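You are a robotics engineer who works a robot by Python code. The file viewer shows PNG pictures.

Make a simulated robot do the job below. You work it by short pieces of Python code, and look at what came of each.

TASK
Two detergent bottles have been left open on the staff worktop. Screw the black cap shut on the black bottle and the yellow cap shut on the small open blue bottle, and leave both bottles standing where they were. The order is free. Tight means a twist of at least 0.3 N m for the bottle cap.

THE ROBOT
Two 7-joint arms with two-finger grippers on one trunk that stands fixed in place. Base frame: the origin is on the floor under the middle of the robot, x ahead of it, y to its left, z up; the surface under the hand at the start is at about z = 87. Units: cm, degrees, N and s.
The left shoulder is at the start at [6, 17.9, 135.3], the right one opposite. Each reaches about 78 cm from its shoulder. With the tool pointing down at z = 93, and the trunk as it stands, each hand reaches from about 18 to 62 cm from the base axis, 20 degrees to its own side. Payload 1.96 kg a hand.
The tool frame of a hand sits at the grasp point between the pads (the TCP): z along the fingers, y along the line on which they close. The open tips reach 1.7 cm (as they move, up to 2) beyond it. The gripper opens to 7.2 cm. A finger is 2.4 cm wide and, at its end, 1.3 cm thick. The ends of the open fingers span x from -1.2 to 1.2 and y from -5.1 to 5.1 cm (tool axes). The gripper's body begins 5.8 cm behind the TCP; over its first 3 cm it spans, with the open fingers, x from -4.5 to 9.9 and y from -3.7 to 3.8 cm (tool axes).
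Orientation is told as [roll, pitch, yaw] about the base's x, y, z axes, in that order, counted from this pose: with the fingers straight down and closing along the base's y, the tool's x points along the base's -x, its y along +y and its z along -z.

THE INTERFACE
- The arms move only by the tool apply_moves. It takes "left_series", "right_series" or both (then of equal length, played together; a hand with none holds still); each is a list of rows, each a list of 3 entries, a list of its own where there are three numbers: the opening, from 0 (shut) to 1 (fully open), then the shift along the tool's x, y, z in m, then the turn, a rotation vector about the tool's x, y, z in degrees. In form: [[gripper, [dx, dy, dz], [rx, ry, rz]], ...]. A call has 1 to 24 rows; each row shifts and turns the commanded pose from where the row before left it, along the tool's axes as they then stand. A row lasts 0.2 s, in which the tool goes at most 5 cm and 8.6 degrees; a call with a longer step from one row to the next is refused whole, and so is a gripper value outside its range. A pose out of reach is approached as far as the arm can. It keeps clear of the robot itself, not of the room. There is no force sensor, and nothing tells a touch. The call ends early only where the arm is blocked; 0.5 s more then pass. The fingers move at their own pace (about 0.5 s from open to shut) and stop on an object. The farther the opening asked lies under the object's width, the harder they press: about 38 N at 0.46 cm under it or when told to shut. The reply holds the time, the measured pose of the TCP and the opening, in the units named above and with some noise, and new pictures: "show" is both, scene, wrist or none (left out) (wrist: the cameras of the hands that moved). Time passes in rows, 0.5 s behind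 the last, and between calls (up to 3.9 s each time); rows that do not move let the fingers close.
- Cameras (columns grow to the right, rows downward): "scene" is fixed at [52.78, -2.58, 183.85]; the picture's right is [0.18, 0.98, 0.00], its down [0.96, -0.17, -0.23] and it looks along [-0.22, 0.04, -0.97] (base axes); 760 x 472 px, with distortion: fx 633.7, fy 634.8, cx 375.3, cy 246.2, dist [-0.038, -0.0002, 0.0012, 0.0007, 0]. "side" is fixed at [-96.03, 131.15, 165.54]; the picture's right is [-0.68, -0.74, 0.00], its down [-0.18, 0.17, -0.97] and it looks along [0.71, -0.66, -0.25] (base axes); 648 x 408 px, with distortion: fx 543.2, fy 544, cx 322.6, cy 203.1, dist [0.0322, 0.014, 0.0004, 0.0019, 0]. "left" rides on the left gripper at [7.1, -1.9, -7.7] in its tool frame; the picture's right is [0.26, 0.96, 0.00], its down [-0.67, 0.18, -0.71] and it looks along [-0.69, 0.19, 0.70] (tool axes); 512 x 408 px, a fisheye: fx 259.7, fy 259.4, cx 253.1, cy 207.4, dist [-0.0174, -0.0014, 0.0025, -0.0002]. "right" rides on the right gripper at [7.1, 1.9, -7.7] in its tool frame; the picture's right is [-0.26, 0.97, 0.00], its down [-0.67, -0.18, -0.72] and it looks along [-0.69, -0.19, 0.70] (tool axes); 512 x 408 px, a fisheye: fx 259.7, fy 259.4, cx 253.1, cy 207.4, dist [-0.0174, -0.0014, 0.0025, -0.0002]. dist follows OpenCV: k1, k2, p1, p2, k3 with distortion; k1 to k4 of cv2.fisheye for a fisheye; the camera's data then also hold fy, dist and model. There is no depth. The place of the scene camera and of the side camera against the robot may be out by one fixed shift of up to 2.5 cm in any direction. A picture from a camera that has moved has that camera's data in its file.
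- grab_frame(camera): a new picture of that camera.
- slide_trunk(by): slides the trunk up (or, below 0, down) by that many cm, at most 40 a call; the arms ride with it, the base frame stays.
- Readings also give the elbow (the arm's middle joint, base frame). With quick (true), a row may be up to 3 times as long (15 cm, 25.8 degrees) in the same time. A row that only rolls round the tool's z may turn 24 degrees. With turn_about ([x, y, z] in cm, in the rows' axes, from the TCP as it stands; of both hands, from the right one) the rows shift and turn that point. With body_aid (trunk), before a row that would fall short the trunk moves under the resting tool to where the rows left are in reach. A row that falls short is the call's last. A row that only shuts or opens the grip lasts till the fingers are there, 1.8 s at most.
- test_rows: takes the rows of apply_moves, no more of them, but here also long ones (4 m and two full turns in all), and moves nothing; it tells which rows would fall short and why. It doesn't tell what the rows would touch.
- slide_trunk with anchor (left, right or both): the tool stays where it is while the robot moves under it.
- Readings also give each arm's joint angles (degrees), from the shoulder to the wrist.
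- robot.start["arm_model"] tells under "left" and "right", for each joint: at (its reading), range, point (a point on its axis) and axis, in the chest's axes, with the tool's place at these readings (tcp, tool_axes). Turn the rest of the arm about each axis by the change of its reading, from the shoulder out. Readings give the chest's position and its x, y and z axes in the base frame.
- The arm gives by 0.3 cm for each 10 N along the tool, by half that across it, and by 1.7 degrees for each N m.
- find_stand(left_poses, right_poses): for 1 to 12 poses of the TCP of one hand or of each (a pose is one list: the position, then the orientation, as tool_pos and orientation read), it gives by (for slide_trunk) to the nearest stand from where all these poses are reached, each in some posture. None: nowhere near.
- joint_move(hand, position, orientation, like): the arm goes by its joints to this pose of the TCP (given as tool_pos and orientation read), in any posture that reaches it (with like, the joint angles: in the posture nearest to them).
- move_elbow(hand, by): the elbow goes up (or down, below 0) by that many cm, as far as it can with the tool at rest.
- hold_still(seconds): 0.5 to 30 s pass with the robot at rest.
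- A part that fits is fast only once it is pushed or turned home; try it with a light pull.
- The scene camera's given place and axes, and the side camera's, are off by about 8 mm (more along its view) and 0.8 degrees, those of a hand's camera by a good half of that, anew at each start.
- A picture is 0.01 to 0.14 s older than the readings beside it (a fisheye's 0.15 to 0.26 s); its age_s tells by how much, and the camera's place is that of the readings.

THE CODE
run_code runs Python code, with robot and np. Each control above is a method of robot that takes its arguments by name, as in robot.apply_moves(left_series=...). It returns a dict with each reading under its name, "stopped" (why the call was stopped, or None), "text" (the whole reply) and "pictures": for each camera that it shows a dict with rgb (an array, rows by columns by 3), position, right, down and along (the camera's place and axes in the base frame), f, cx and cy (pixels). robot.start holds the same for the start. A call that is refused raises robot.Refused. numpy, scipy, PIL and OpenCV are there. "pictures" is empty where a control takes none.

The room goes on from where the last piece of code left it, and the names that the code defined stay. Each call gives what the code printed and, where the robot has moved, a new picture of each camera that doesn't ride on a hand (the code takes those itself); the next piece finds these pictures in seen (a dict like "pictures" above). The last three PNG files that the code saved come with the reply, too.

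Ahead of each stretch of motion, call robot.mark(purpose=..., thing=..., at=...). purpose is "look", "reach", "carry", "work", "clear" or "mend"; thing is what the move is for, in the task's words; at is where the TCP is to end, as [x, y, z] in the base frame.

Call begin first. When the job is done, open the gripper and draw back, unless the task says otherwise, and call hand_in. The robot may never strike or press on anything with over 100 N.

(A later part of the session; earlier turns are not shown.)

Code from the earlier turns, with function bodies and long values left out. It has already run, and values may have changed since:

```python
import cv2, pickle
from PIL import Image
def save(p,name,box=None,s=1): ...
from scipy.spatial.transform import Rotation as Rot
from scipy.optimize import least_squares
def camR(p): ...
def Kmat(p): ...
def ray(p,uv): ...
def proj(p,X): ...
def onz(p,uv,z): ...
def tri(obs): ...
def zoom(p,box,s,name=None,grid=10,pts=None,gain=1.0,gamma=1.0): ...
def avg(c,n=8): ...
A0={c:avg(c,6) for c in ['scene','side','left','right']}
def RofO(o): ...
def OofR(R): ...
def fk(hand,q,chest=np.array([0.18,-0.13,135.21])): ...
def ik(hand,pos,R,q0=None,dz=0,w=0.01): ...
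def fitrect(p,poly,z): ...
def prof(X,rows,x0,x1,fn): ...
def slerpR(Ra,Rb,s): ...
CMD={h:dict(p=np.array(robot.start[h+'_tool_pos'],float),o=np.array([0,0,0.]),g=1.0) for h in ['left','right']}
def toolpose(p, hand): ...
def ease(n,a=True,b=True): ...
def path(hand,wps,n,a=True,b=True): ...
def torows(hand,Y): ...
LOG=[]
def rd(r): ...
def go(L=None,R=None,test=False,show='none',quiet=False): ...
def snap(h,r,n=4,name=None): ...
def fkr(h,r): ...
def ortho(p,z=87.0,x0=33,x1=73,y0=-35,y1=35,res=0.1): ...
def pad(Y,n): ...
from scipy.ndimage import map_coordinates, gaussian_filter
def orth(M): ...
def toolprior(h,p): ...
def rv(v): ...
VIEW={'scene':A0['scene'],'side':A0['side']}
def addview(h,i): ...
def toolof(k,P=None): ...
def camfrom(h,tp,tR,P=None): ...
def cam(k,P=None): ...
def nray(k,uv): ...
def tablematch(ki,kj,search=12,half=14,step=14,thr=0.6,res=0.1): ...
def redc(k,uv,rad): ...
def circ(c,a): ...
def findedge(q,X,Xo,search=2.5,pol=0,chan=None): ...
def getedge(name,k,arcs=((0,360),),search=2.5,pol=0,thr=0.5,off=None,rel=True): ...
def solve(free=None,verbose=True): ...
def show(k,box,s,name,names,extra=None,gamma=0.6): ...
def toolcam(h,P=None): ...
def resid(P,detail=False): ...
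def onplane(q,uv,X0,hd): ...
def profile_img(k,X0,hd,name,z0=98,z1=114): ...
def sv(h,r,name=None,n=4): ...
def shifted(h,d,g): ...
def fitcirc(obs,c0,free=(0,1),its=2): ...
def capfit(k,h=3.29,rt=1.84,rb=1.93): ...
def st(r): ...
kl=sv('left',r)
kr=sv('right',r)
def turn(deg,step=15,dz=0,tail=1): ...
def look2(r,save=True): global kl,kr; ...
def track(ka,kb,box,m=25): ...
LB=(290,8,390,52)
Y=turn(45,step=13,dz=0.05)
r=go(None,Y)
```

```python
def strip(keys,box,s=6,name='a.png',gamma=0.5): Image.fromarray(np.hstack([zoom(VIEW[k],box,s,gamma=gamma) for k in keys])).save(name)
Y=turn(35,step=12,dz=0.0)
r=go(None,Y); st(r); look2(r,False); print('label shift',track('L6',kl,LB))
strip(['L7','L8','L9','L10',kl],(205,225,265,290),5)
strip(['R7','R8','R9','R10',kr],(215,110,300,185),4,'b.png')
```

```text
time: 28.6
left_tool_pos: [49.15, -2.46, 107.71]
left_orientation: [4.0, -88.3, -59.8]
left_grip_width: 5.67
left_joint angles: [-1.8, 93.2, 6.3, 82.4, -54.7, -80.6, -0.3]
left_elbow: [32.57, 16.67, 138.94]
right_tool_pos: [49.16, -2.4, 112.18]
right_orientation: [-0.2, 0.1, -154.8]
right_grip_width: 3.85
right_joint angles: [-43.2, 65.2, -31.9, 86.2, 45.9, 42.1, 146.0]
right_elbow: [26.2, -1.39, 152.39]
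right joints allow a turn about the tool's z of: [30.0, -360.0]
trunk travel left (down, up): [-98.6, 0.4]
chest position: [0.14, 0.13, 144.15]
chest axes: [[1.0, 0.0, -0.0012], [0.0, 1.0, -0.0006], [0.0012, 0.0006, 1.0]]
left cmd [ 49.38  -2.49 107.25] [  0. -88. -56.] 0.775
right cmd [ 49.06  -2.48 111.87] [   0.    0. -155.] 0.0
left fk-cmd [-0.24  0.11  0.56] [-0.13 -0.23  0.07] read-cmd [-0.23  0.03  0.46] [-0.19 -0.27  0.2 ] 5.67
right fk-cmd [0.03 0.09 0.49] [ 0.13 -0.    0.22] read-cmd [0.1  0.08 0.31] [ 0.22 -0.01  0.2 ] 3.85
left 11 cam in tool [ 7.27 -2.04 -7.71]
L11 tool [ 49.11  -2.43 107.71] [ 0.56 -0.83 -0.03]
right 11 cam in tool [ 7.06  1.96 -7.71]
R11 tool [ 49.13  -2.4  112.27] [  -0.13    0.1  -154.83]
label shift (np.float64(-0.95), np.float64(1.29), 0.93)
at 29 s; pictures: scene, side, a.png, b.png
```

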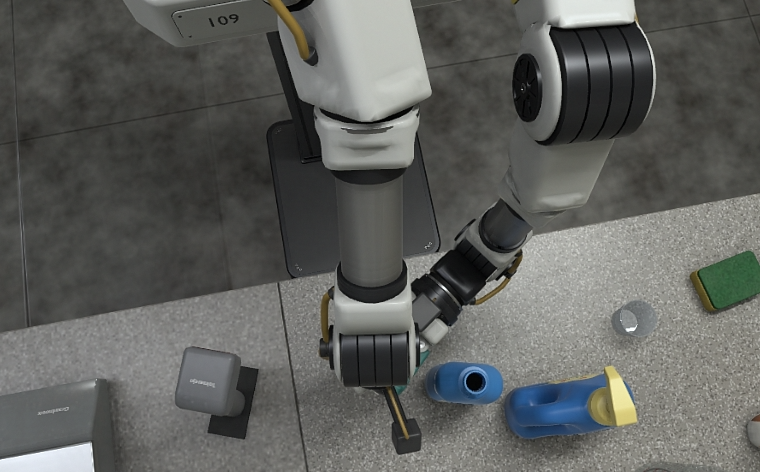

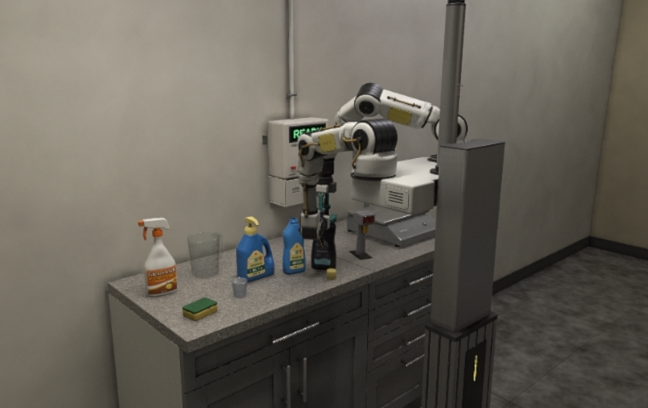

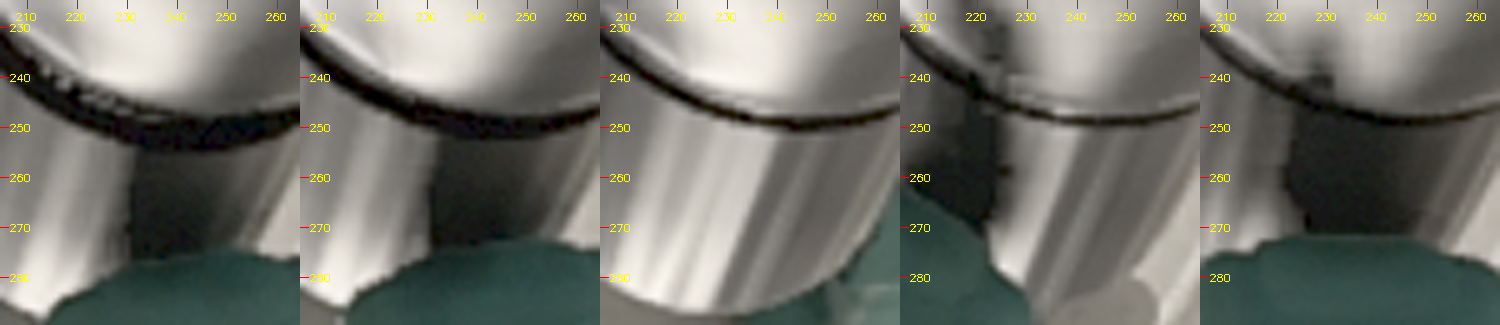

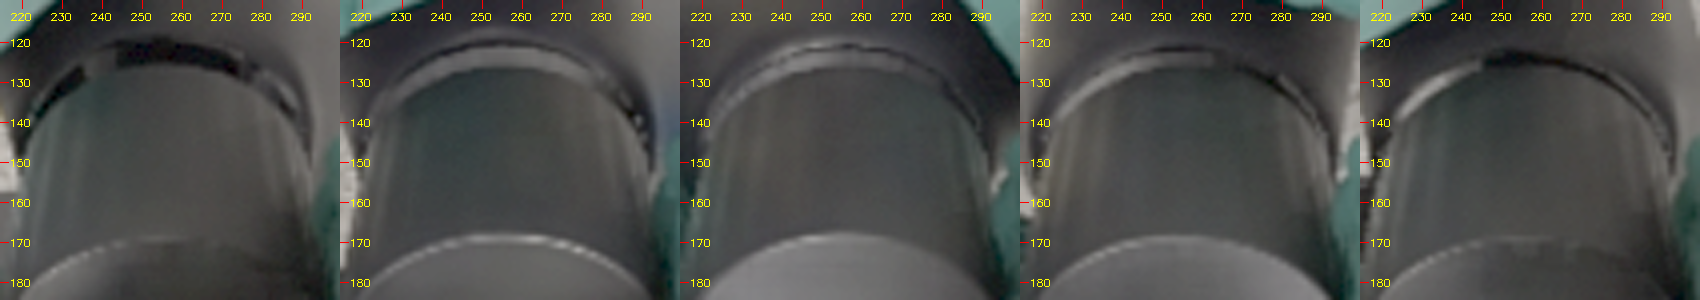

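```python
Y=turn(27,step=10,dz=0.0); go(None,Y,test=True)
r=go(None,Y); st(r); look2(r,False); print('label shift',track('L6',kl,LB))
strip(['L9','L10','L11',kl],(205,225,265,290),5)
```

```text
right_series 4 max step 0.0 9.0
every row is in reach
time: 29.5
left_tool_pos: [49.14, -2.45, 107.71]
left_orientation: [4.0, -88.3, -59.8]
left_grip_width: 5.67
left_joint angles: [-1.8, 93.2, 6.3, 82.4, -54.7, -80.7, -0.3]
left_elbow: [32.57, 16.67, 138.94]
right_tool_pos: [49.16, -2.39, 112.15]
right_orientation: [-0.1, 0.2, 178.1]
right_grip_width: 3.85
right_joint angles: [-46.1, 67.0, -36.1, 86.2, 51.3, 44.0, 170.4]
right_elbow: [25.4, -0.29, 152.17]
right joints allow a turn about the tool's z of: [10.0, -360.0]
trunk travel left (down, up): [-98.6, 0.4]
chest position: [0.14, 0.12, 144.15]
chest axes: [[1.0, 0.0, -0.0012], [0.0, 1.0, -0.0005], [0.0012, 0.0005, 1.0]]
left cmd [ 49.38  -2.49 107.25] [  0. -88. -56.] 0.775
right cmd [ 49.06  -2.48 111.87] [   0.    0. -182.] 0.0
left fk-cmd [-0.24  0.1   0.59] [-0.21 -0.29  0.07] read-cmd [-0.24  0.04  0.46] [-0.19 -0.27  0.2 ] 5.67
right fk-cmd [0.1  0.07 0.48] [ 0.11 -0.2   0.09] read-cmd [0.1  0.09 0.28] [ 0.09 -0.2   0.1 ] 3.85
left 12 cam in tool [ 7.27 -2.04 -7.71]
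L12 tool [ 49.11  -2.43 107.73] [ 0.56 -0.83 -0.03]
right 12 cam in tool [ 7.1   2.04 -7.75]
R12 tool [ 49.16  -2.43 112.27] [ -0.1    0.18 178.07]
label shift (np.float64(-1.18), np.float64(1.34), 0.92)
at 30 s; pictures: scene, side, a.png
```

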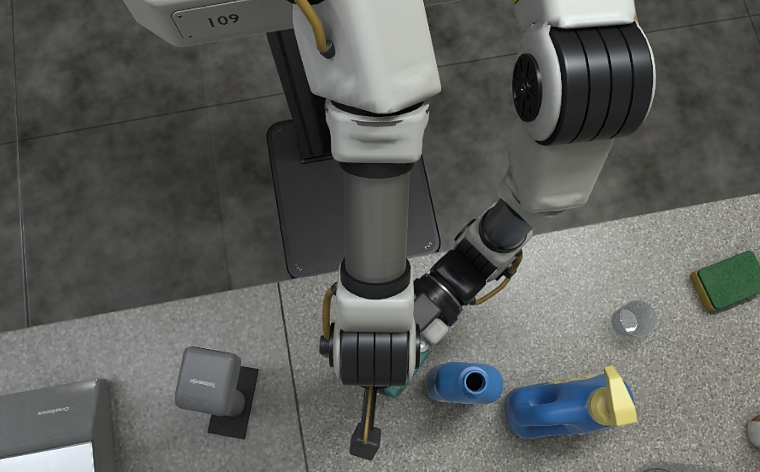

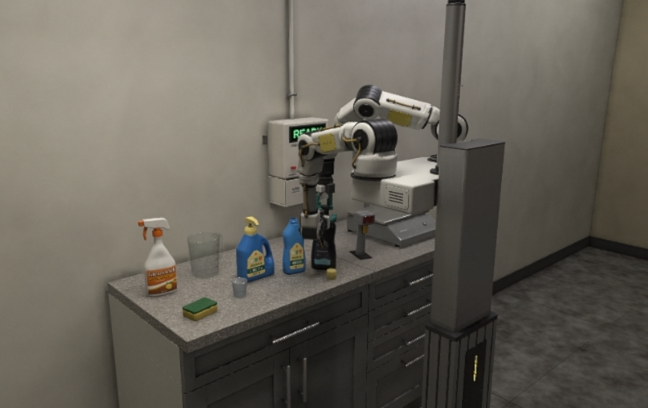

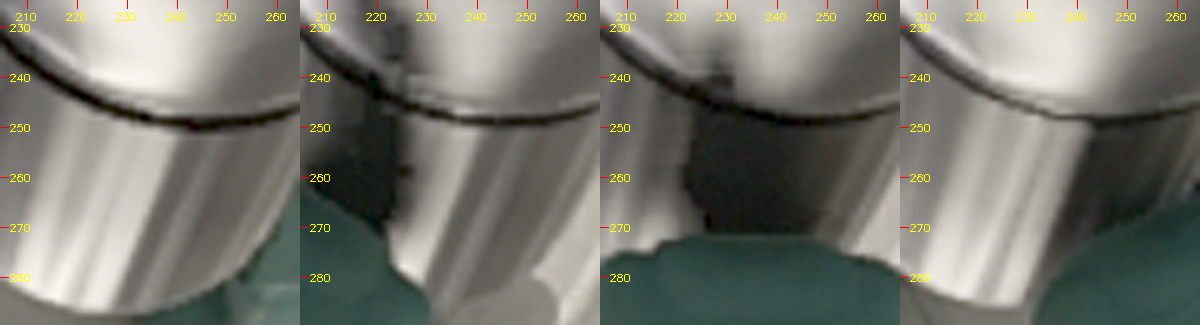

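```python
c=CMD['right']; p=c['p'].copy(); p[2]=112.12
Y=[np.r_[p,c['o'],0.7]]*2
n=15
for i,s in enumerate(ease(n,True,True)): Y.append(np.r_[p,0,0,-182+300*s,0.7])
Y=np.array(Y); print(np.diff(Y[:,5]))
Y=np.vstack([Y,[np.r_[p,0,0,118,0]]*3])
rows=torows('right',Y); print(rows[3],rows[8]); go(None,Y,test=True)
```

```text
[ 0.    8.82 14.71 20.59 23.53 23.53 23.53 23.53 23.53 23.53 23.53 23.53 23.53 20.59 14.71  8.82]
[0.7, [0.0, 0.0, 0.0], [0.0, 0.0, -14.705882352941169]] [0.7, [0.0, 0.0, 0.0], [0.0, 0.0, -23.529411764705873]]
right_series 20 max step 0.0025 23.5
every row is in reach
at 30 s; pictures: scene, side
```

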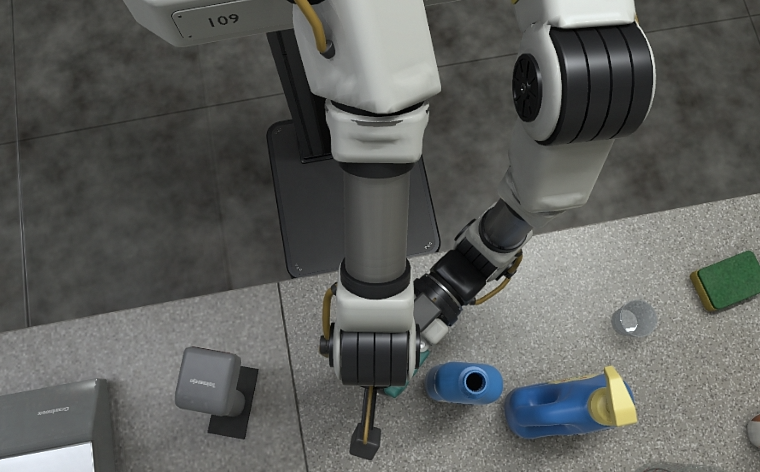

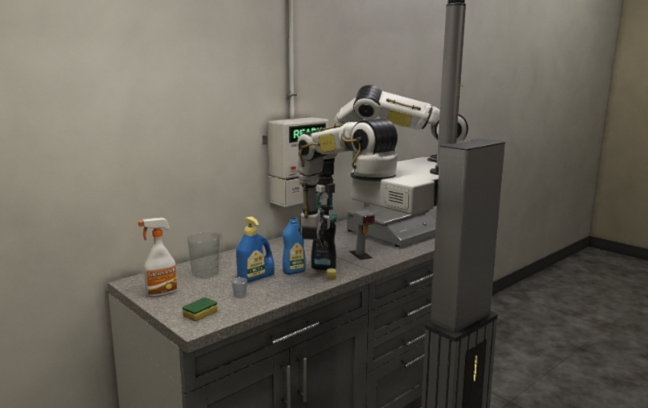

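```python
def regrip(yaw_to,z,g=0.74,n=17):
    c=CMD['right']; p=c['p'].copy(); p[2]=z; y0=c['o'][2]
    Y=[np.r_[p,c['o'],0],np.r_[p,c['o'],g]]
    for s in ease(n): Y.append(np.r_[p,0,0,y0+(yaw_to-y0)*s,g])
    Y+= [np.r_[p,0,0,yaw_to,g],np.r_[p,0,0,yaw_to,0]]
    return np.array(Y)
Y=regrip(118,112.1)
r=go(None,Y); st(r); look2(r,True); print('label shift',track('L6',kl,LB))
strip(['L11','L12',kl],(205,225,265,290),5)
```

```text
time: 36.3
left_tool_pos: [49.12, -2.45, 107.72]
left_orientation: [3.1, -88.1, -59.1]
left_grip_width: 5.63
left_joint angles: [-1.8, 92.9, 6.3, 83.0, -54.7, -80.8, -0.5]
left_elbow: [32.52, 16.71, 138.89]
right_tool_pos: [49.09, -2.53, 112.18]
right_orientation: [0.2, 0.0, 118.3]
right_grip_width: 3.79
right_joint angles: [-2.8, 62.1, 22.6, 86.3, -33.2, 38.5, -77.2]
right_elbow: [31.16, -15.33, 153.79]
right joints allow a turn about the tool's z of: [310.0, -110.0]
trunk travel left (down, up): [-98.6, 0.4]
chest position: [0.25, 0.02, 143.91]
chest axes: [[1.0, 0.0, -0.0024], [0.0, 1.0, -0.0002], [0.0024, 0.0002, 1.0]]
left cmd [ 49.38  -2.49 107.25] [  0. -88. -56.] 0.775
right cmd [ 49.06  -2.48 112.1 ] [  0.   0. 118.] 0.0
left fk-cmd [-0.33 -0.    0.38] [-0.16 -0.15 -0.01] read-cmd [-0.26  0.04  0.47] [-0.03 -0.14 -0.  ] 5.63
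right fk-cmd [-0.02 -0.06 -0.06] [-0.13  0.25  0.18] read-cmd [ 0.03 -0.05  0.08] [-0.09  0.18  0.3 ] 3.79
left 13 cam in tool [ 7.05 -2.2  -7.71]
L13 tool [ 49.02  -2.5  107.69] [ 0.56 -0.83 -0.03]
right 13 cam in tool [ 7.16  1.92 -7.58]
R13 tool [ 49.08  -2.55 112.09] [  0.26  -0.03 118.21]
label shift (np.float64(-0.62), np.float64(0.84), 0.94)
at 36 s; pictures: scene, side, r.png, l.png, a.png
```

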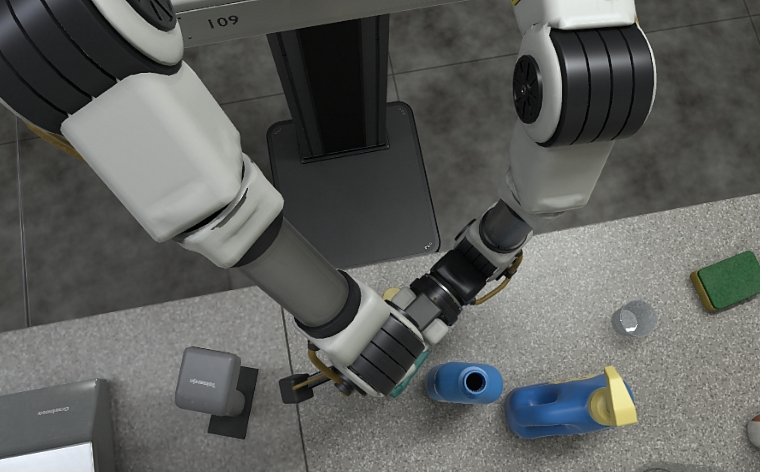

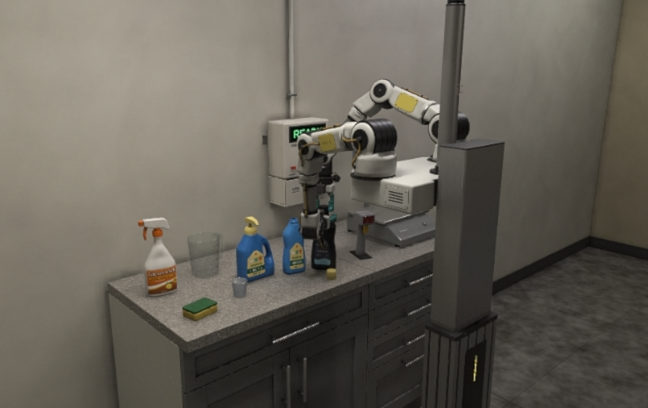

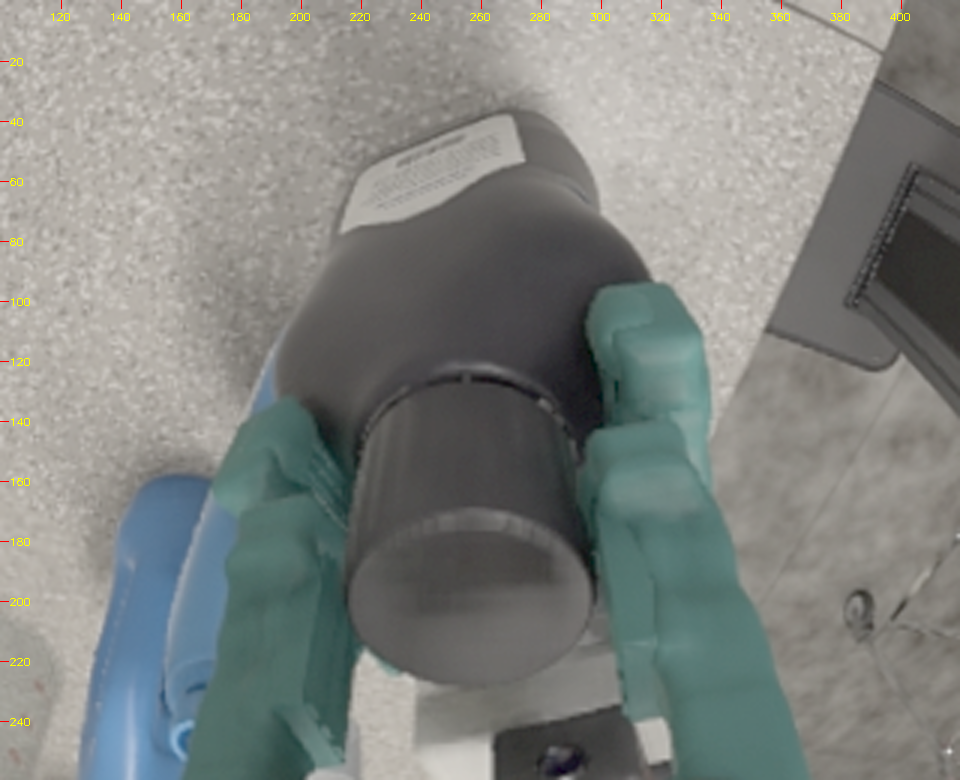

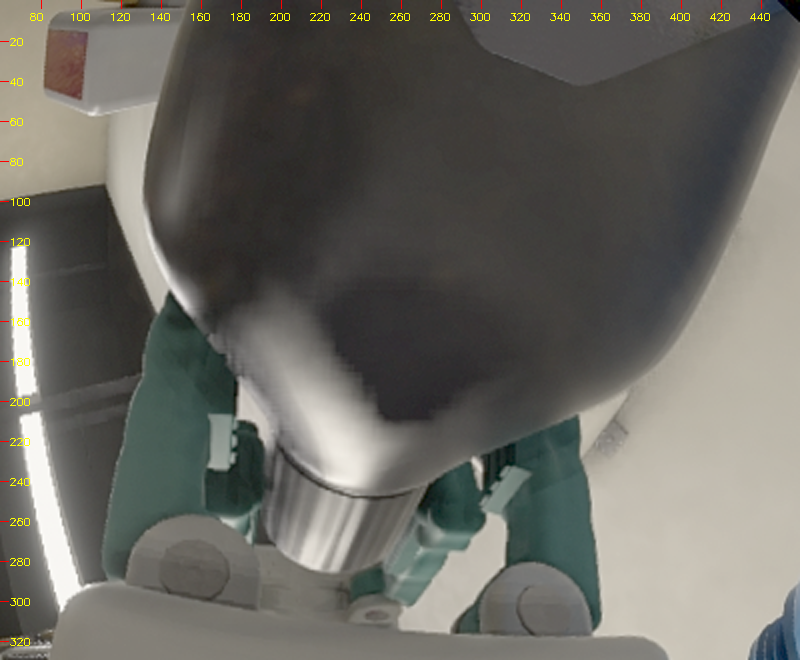

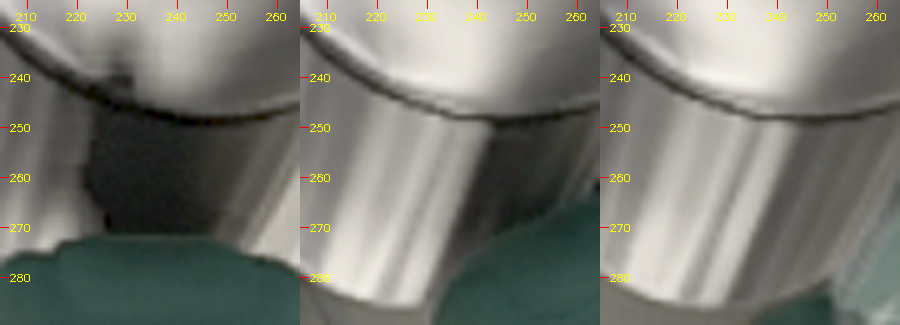

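```python
Y=turn(45,step=13,dz=0.32)
r=go(None,Y,quiet=True); st(r); look2(r,False); print('label shift',track('L6',kl,LB))
strip(['L12','L13',kl],(205,225,265,290),5)
```

```text
left fk-cmd [-0.33  0.11  0.44] [-0.14 -0.12 -0.05] read-cmd [-0.25  0.06  0.46] [-0.14 -0.15 -0.  ] 5.63
right fk-cmd [0.04 0.05 0.39] [0.04 0.13 0.3 ] read-cmd [ 0.17 -0.03  0.21] [0.03 0.1  0.2 ] 3.79
left 14 cam in tool [ 7.03 -2.2  -7.71]
L14 tool [ 49.03  -2.44 107.71] [ 0.56 -0.83 -0.03]
right 14 cam in tool [ 7.01  2.17 -7.75]
R14 tool [ 49.11  -2.44 112.1 ] [ 0.11  0.02 73.26]
label shift (np.float64(-0.76), np.float64(0.98), 0.93)
at 37 s; pictures: scene, side, a.png
```

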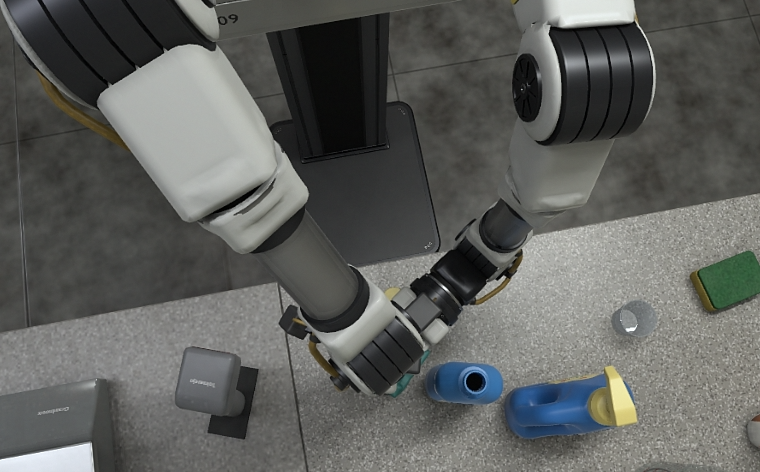

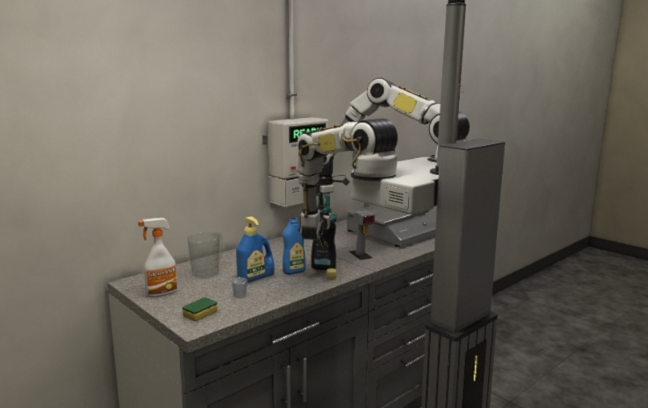

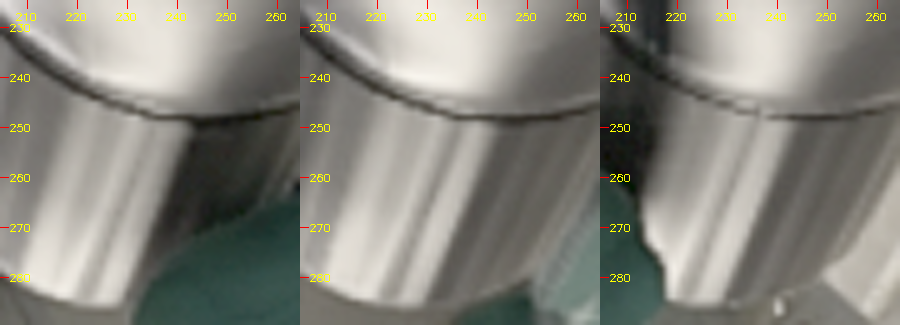

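```python
Y=turn(45,step=13,dz=0.04)
r=go(None,Y,quiet=True); st(r); look2(r,False); print('label shift',track('L6',kl,LB))
strip(['L13','L14',kl],(205,225,265,290),5)
```

```text
left fk-cmd [-0.26  0.13  0.12] [ 0.16  0.01 -0.14] read-cmd [-0.3   0.05  0.19] [ 0.17 -0.08 -0.1 ] 6.92
right fk-cmd [0.11 0.09 0.26] [0.25 0.16 0.25] read-cmd [ 0.19 -0.05  0.22] [0.26 0.14 0.3 ] 3.79
left 15 cam in tool [ 7.04 -2.06 -7.55]
L15 tool [ 49.09  -2.44 107.41] [ 0.56 -0.83 -0.04]
right 15 cam in tool [ 7.22  2.05 -7.71]
R15 tool [ 49.16  -2.45 111.99] [ 0.33  0.   28.27]
label shift (np.float64(22.52), np.float64(20.64), 0.48)
at 39 s; pictures: scene, side, a.png
```

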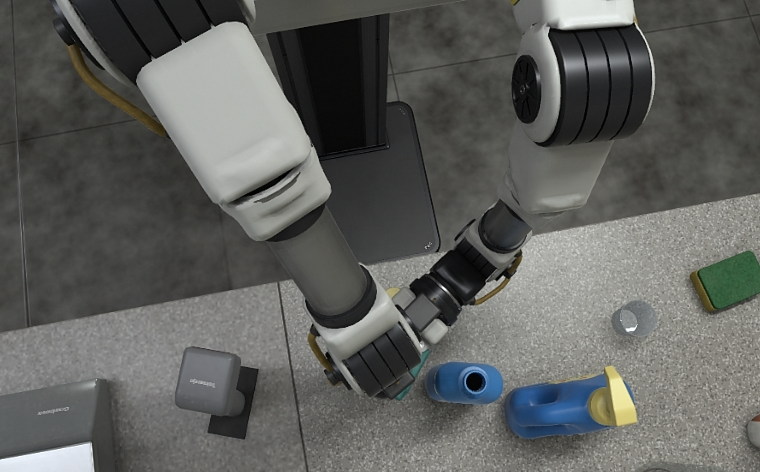

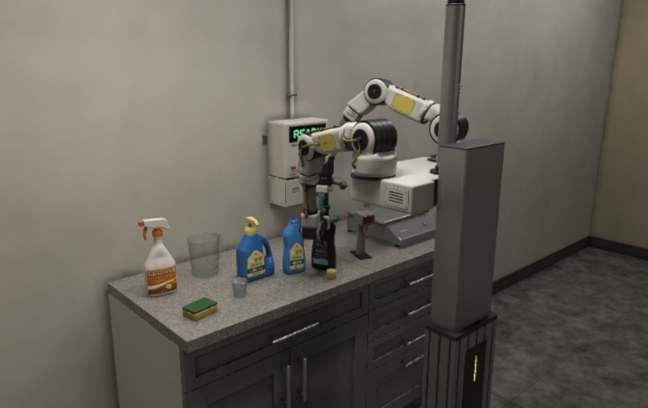

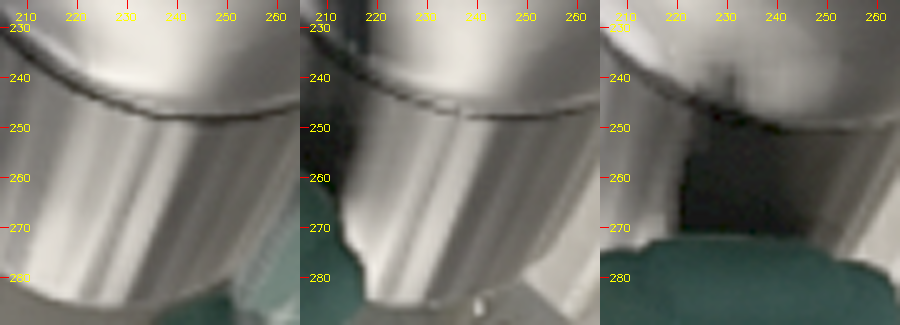

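```python
print(r['text'])
Image.fromarray(np.hstack([zoom(VIEW[k],(40,0,500,330),2,gamma=0.5,grid=20) for k in ('L14',kl)])).save('l.png')
Image.fromarray(np.hstack([zoom(VIEW[k],(100,0,420,260),3,gamma=0.5,grid=20) for k in ('R8',kr)])).save('r.png')
S=avg('side',6); Image.fromarray(np.hstack([zoom(A0['side'],(295,190,355,285),8,gamma=.6),zoom(S,(295,190,355,285),8,gamma=.6)])).save('a.png')
```

```text
time: 39.0
left_tool_pos: [49.08, -2.44, 107.44]
left_orientation: [4.4, -87.9, -60.5]
left_grip_width: 6.92
left_joint angles: [-1.9, 93.3, 6.2, 82.4, -54.8, -80.4, -0.3]
left_elbow: [32.7, 16.47, 138.98]
right_tool_pos: [49.25, -2.53, 111.96]
right_orientation: [0.3, 0.0, 28.3]
right_grip_width: 3.79
right_joint angles: [-15.9, 59.4, 4.8, 86.2, -6.8, 34.6, -4.3]
right_elbow: [29.82, -10.69, 154.91]
right joints allow a turn about the tool's z of: [220.0, -200.0]
trunk travel left (down, up): [-98.6, 0.4]
chest position: [0.28, 0.17, 143.92]
chest axes: [[1.0, 0.0, -0.002], [0.0, 1.0, -0.0003], [0.002, 0.0003, 1.0]]
at 39 s; pictures: l.png, r.png, a.png
```

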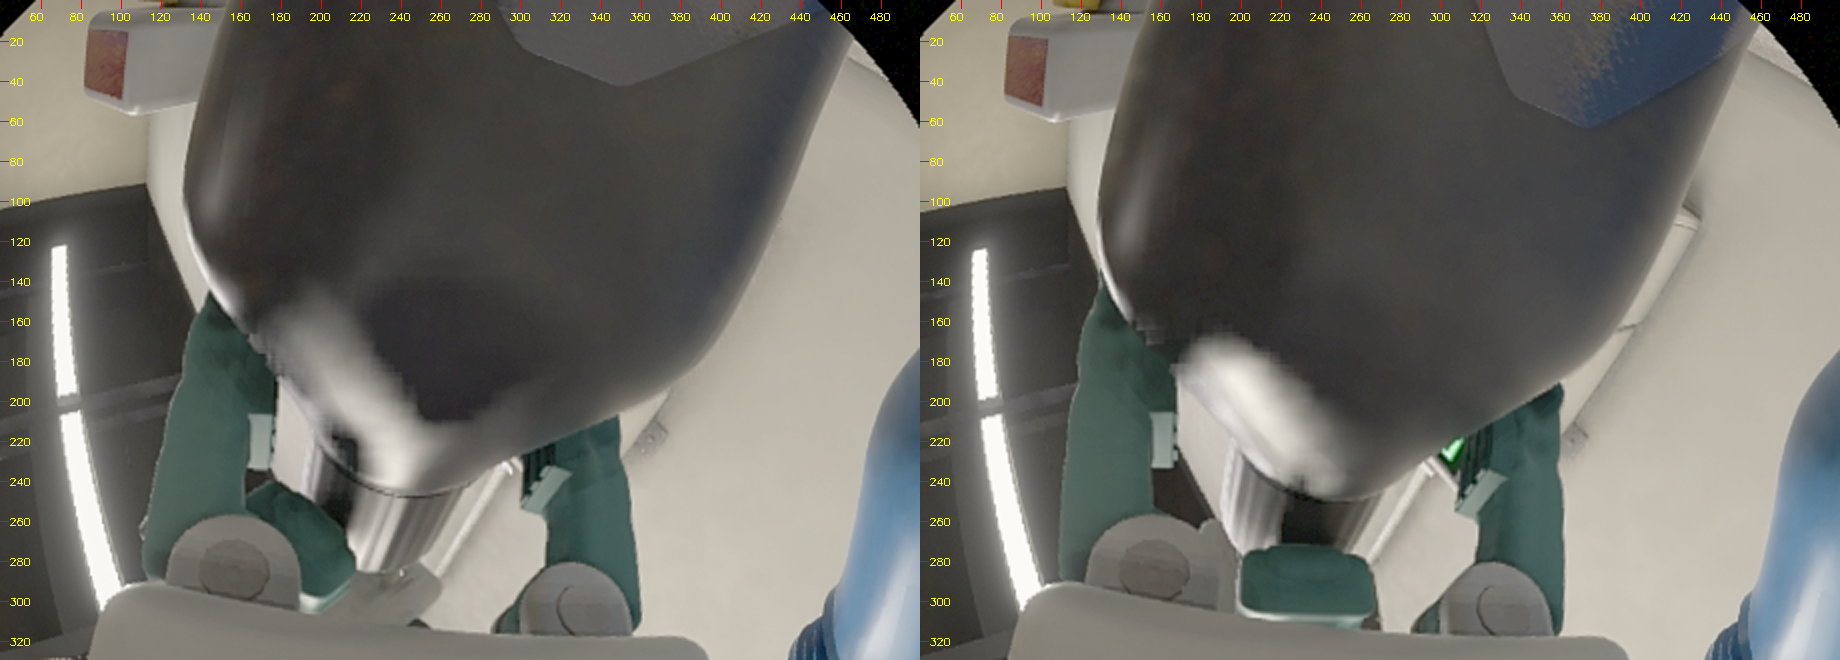

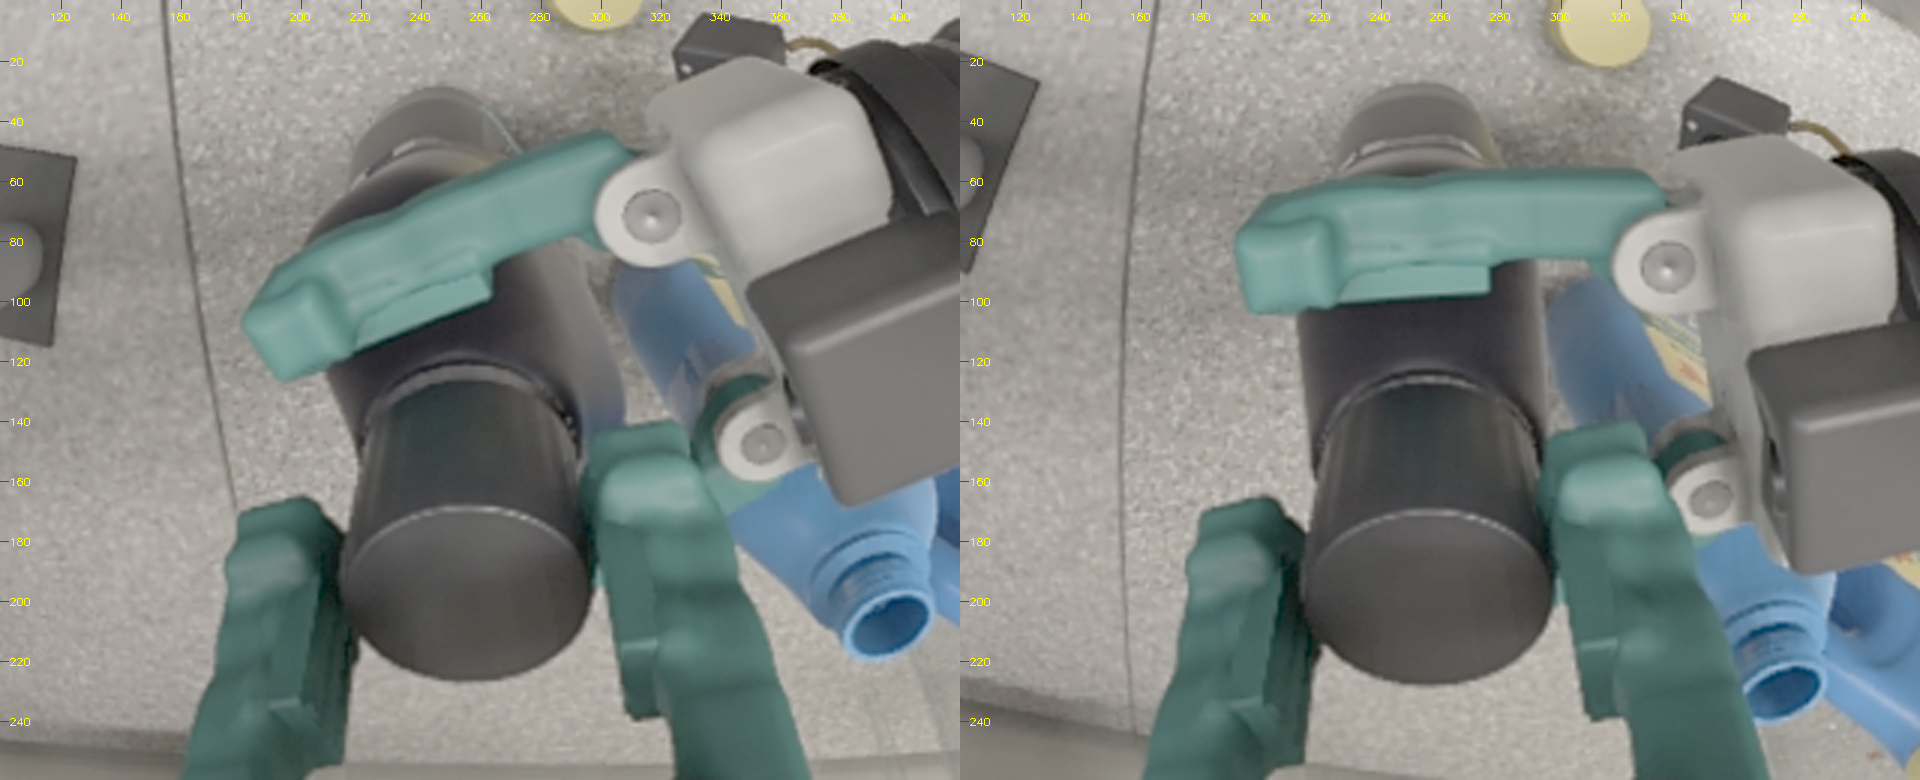

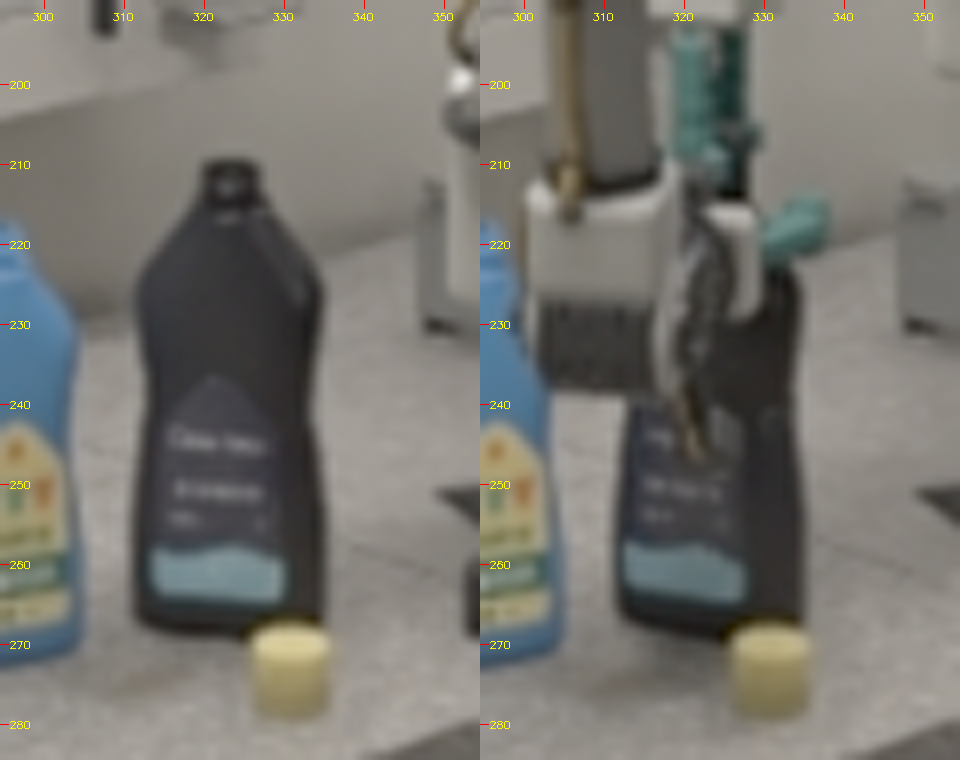

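```python
def labelrot(ka,kb,uva,uvb,C,hd,off):
    qa,qb=cam(ka),cam(kb); n=np.array([np.cos(np.radians(hd)),np.sin(np.radians(hd)),0]); d=ray(qa,uva); X0=np.r_[C,0]-off*n
    X=qa['position']+d*(((X0-qa['position'])@n)/(d@n))[:,None]
    def f(x): return (proj(qb,(X-np.r_[C,0])@rv([0,0,x[0]]).T+np.r_[C,x[1]])-uvb).ravel()
    s=least_squares(f,[0,0]); return s.x,s.fun.round(1),X
print(labelrot('L14','L15',[(351.5,41.5),(302,23)],[(374.5,62),(338,47)],[49.15,-2.5],-55,2.5))
for (rr,cm) in LOG[-14:]:
    p,R=fkr('right',rr); pl,Rl=fkr('left',rr)
    print(round(cm['right']['o'][2]), 'fk lag',np.degrees(Rot.from_matrix(R@RofO(cm['right']['o']).T).as_rotvec())[2].round(2),'read',round((rr['right_orientation'][2]-cm['right']['o'][2]+180)%360-180,2),'| left',np.degrees(Rot.from_matrix(Rl@RofO(cm['left']['o']).T).as_rotvec())[2].round(2),rr['left_grip_width'],rr['chest axes'][2][0])
```

```text
(array([-21.93,  -0.06]), array([-2. , -0.8,  1. ,  0.4]), array([[ 48.17,  -0.13, 100.77],
       [ 47.23,  -0.79, 100.8 ]]))
50 fk lag 0.05 read 0.0 | left -0.25 7.19 0.0022
50 fk lag 0.18 read 0.1 | left -0.16 7.19 0.0024
50 fk lag 0.11 read 0.1 | left -0.19 3.23 -0.0004
108 fk lag 0.22 read 0.2 | left -0.34 4.41 0.0012
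195 fk lag -0.12 read -0.1 | left 0.11 5.67 0.0018
195 fk lag -0.15 read -0.2 | left 0.12 5.67 0.0016
15 fk lag 0.35 read 0.2 | left 0.05 5.67 0.0013
-75 fk lag 0.19 read 0.2 | left 0.07 5.67 0.0012
-120 fk lag 0.28 read 0.1 | left 0.07 5.67 0.0011
-155 fk lag 0.22 read 0.2 | left 0.07 5.67 0.0012
-182 fk lag 0.09 read 0.1 | left 0.07 5.67 0.0012
118 fk lag 0.18 read 0.3 | left -0.01 5.63 0.0024
73 fk lag 0.3 read 0.2 | left -0.05 5.63 0.0012
28 fk lag 0.25 read 0.3 | left -0.14 6.92 0.002
at 39 s; pictures: none, as the robot has not moved
```

```python
def lturn(deg,step=3.5,g=None,tail=1):
    c=CMD['left']; n=int(np.ceil(abs(deg)/step)); g=c['g'] if g is None else g
    return pad(np.array([np.r_[c['p'],c['o']+[0,0,deg*(i+1)/n],g] for i in range(n)]),tail)
robot.mark(purpose='work',thing='black bottle, against its cap',at=[49.15,-2.5,107.5])
r=go(lturn(7),None); st(r); look2(r,False)
Image.fromarray(np.hstack([zoom(VIEW[k],(40,0,500,330),2,gamma=0.5,grid=20) for k in ('L15',kl)])).save('l.png')
Image.fromarray(np.hstack([zoom(VIEW[k],(100,0,420,260),3,gamma=0.5,grid=20) for k in ('R15',kr)])).save('r.png')
```

```text
time: 39.9
left_tool_pos: [49.03, -2.26, 107.66]
left_orientation: [-1.8, -88.0, -47.7]
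left_grip_width: 5.58
left_joint angles: [-0.9, 92.9, 9.2, 86.1, -48.5, -80.5, -5.3]
left_elbow: [32.83, 17.16, 139.28]
right_tool_pos: [49.25, -2.54, 111.96]
right_orientation: [0.3, 0.0, 28.4]
right_grip_width: 3.79
right_joint angles: [-15.9, 59.6, 4.8, 86.0, -6.8, 34.7, -4.5]
right_elbow: [29.91, -10.89, 154.64]
left joints allow a turn about the tool's z of: [200.0, -190.0]
trunk travel left (down, up): [-98.6, 0.4]
chest position: [0.18, 0.03, 143.92]
chest axes: [[1.0, 0.0, -0.0013], [0.0, 1.0, -0.0004], [0.0013, 0.0004, 1.0]]
left cmd [ 49.38  -2.49 107.25] [  0. -88. -49.] 0.775
right cmd [ 49.06  -2.48 111.74] [ 0.  0. 28.] 0.0
left fk-cmd [-0.27  0.08  0.34] [-0.1   0.12 -0.4 ] read-cmd [-0.35  0.23  0.41] [-0.04  0.05 -0.5 ] 5.58
right fk-cmd [ 0.04 -0.06  0.21] [0.22 0.21 0.43] read-cmd [ 0.19 -0.06  0.22] [0.26 0.14 0.4 ] 3.79
left 16 cam in tool [ 7.13 -2.13 -7.51]
L16 tool [ 49.06  -2.4  107.61] [ 0.65 -0.76 -0.03]
right 16 cam in tool [ 7.22  2.07 -7.71]
R16 tool [ 49.13  -2.52 111.96] [ 0.32  0.03 28.42]
at 40 s; pictures: scene, side, l.png, r.png
```

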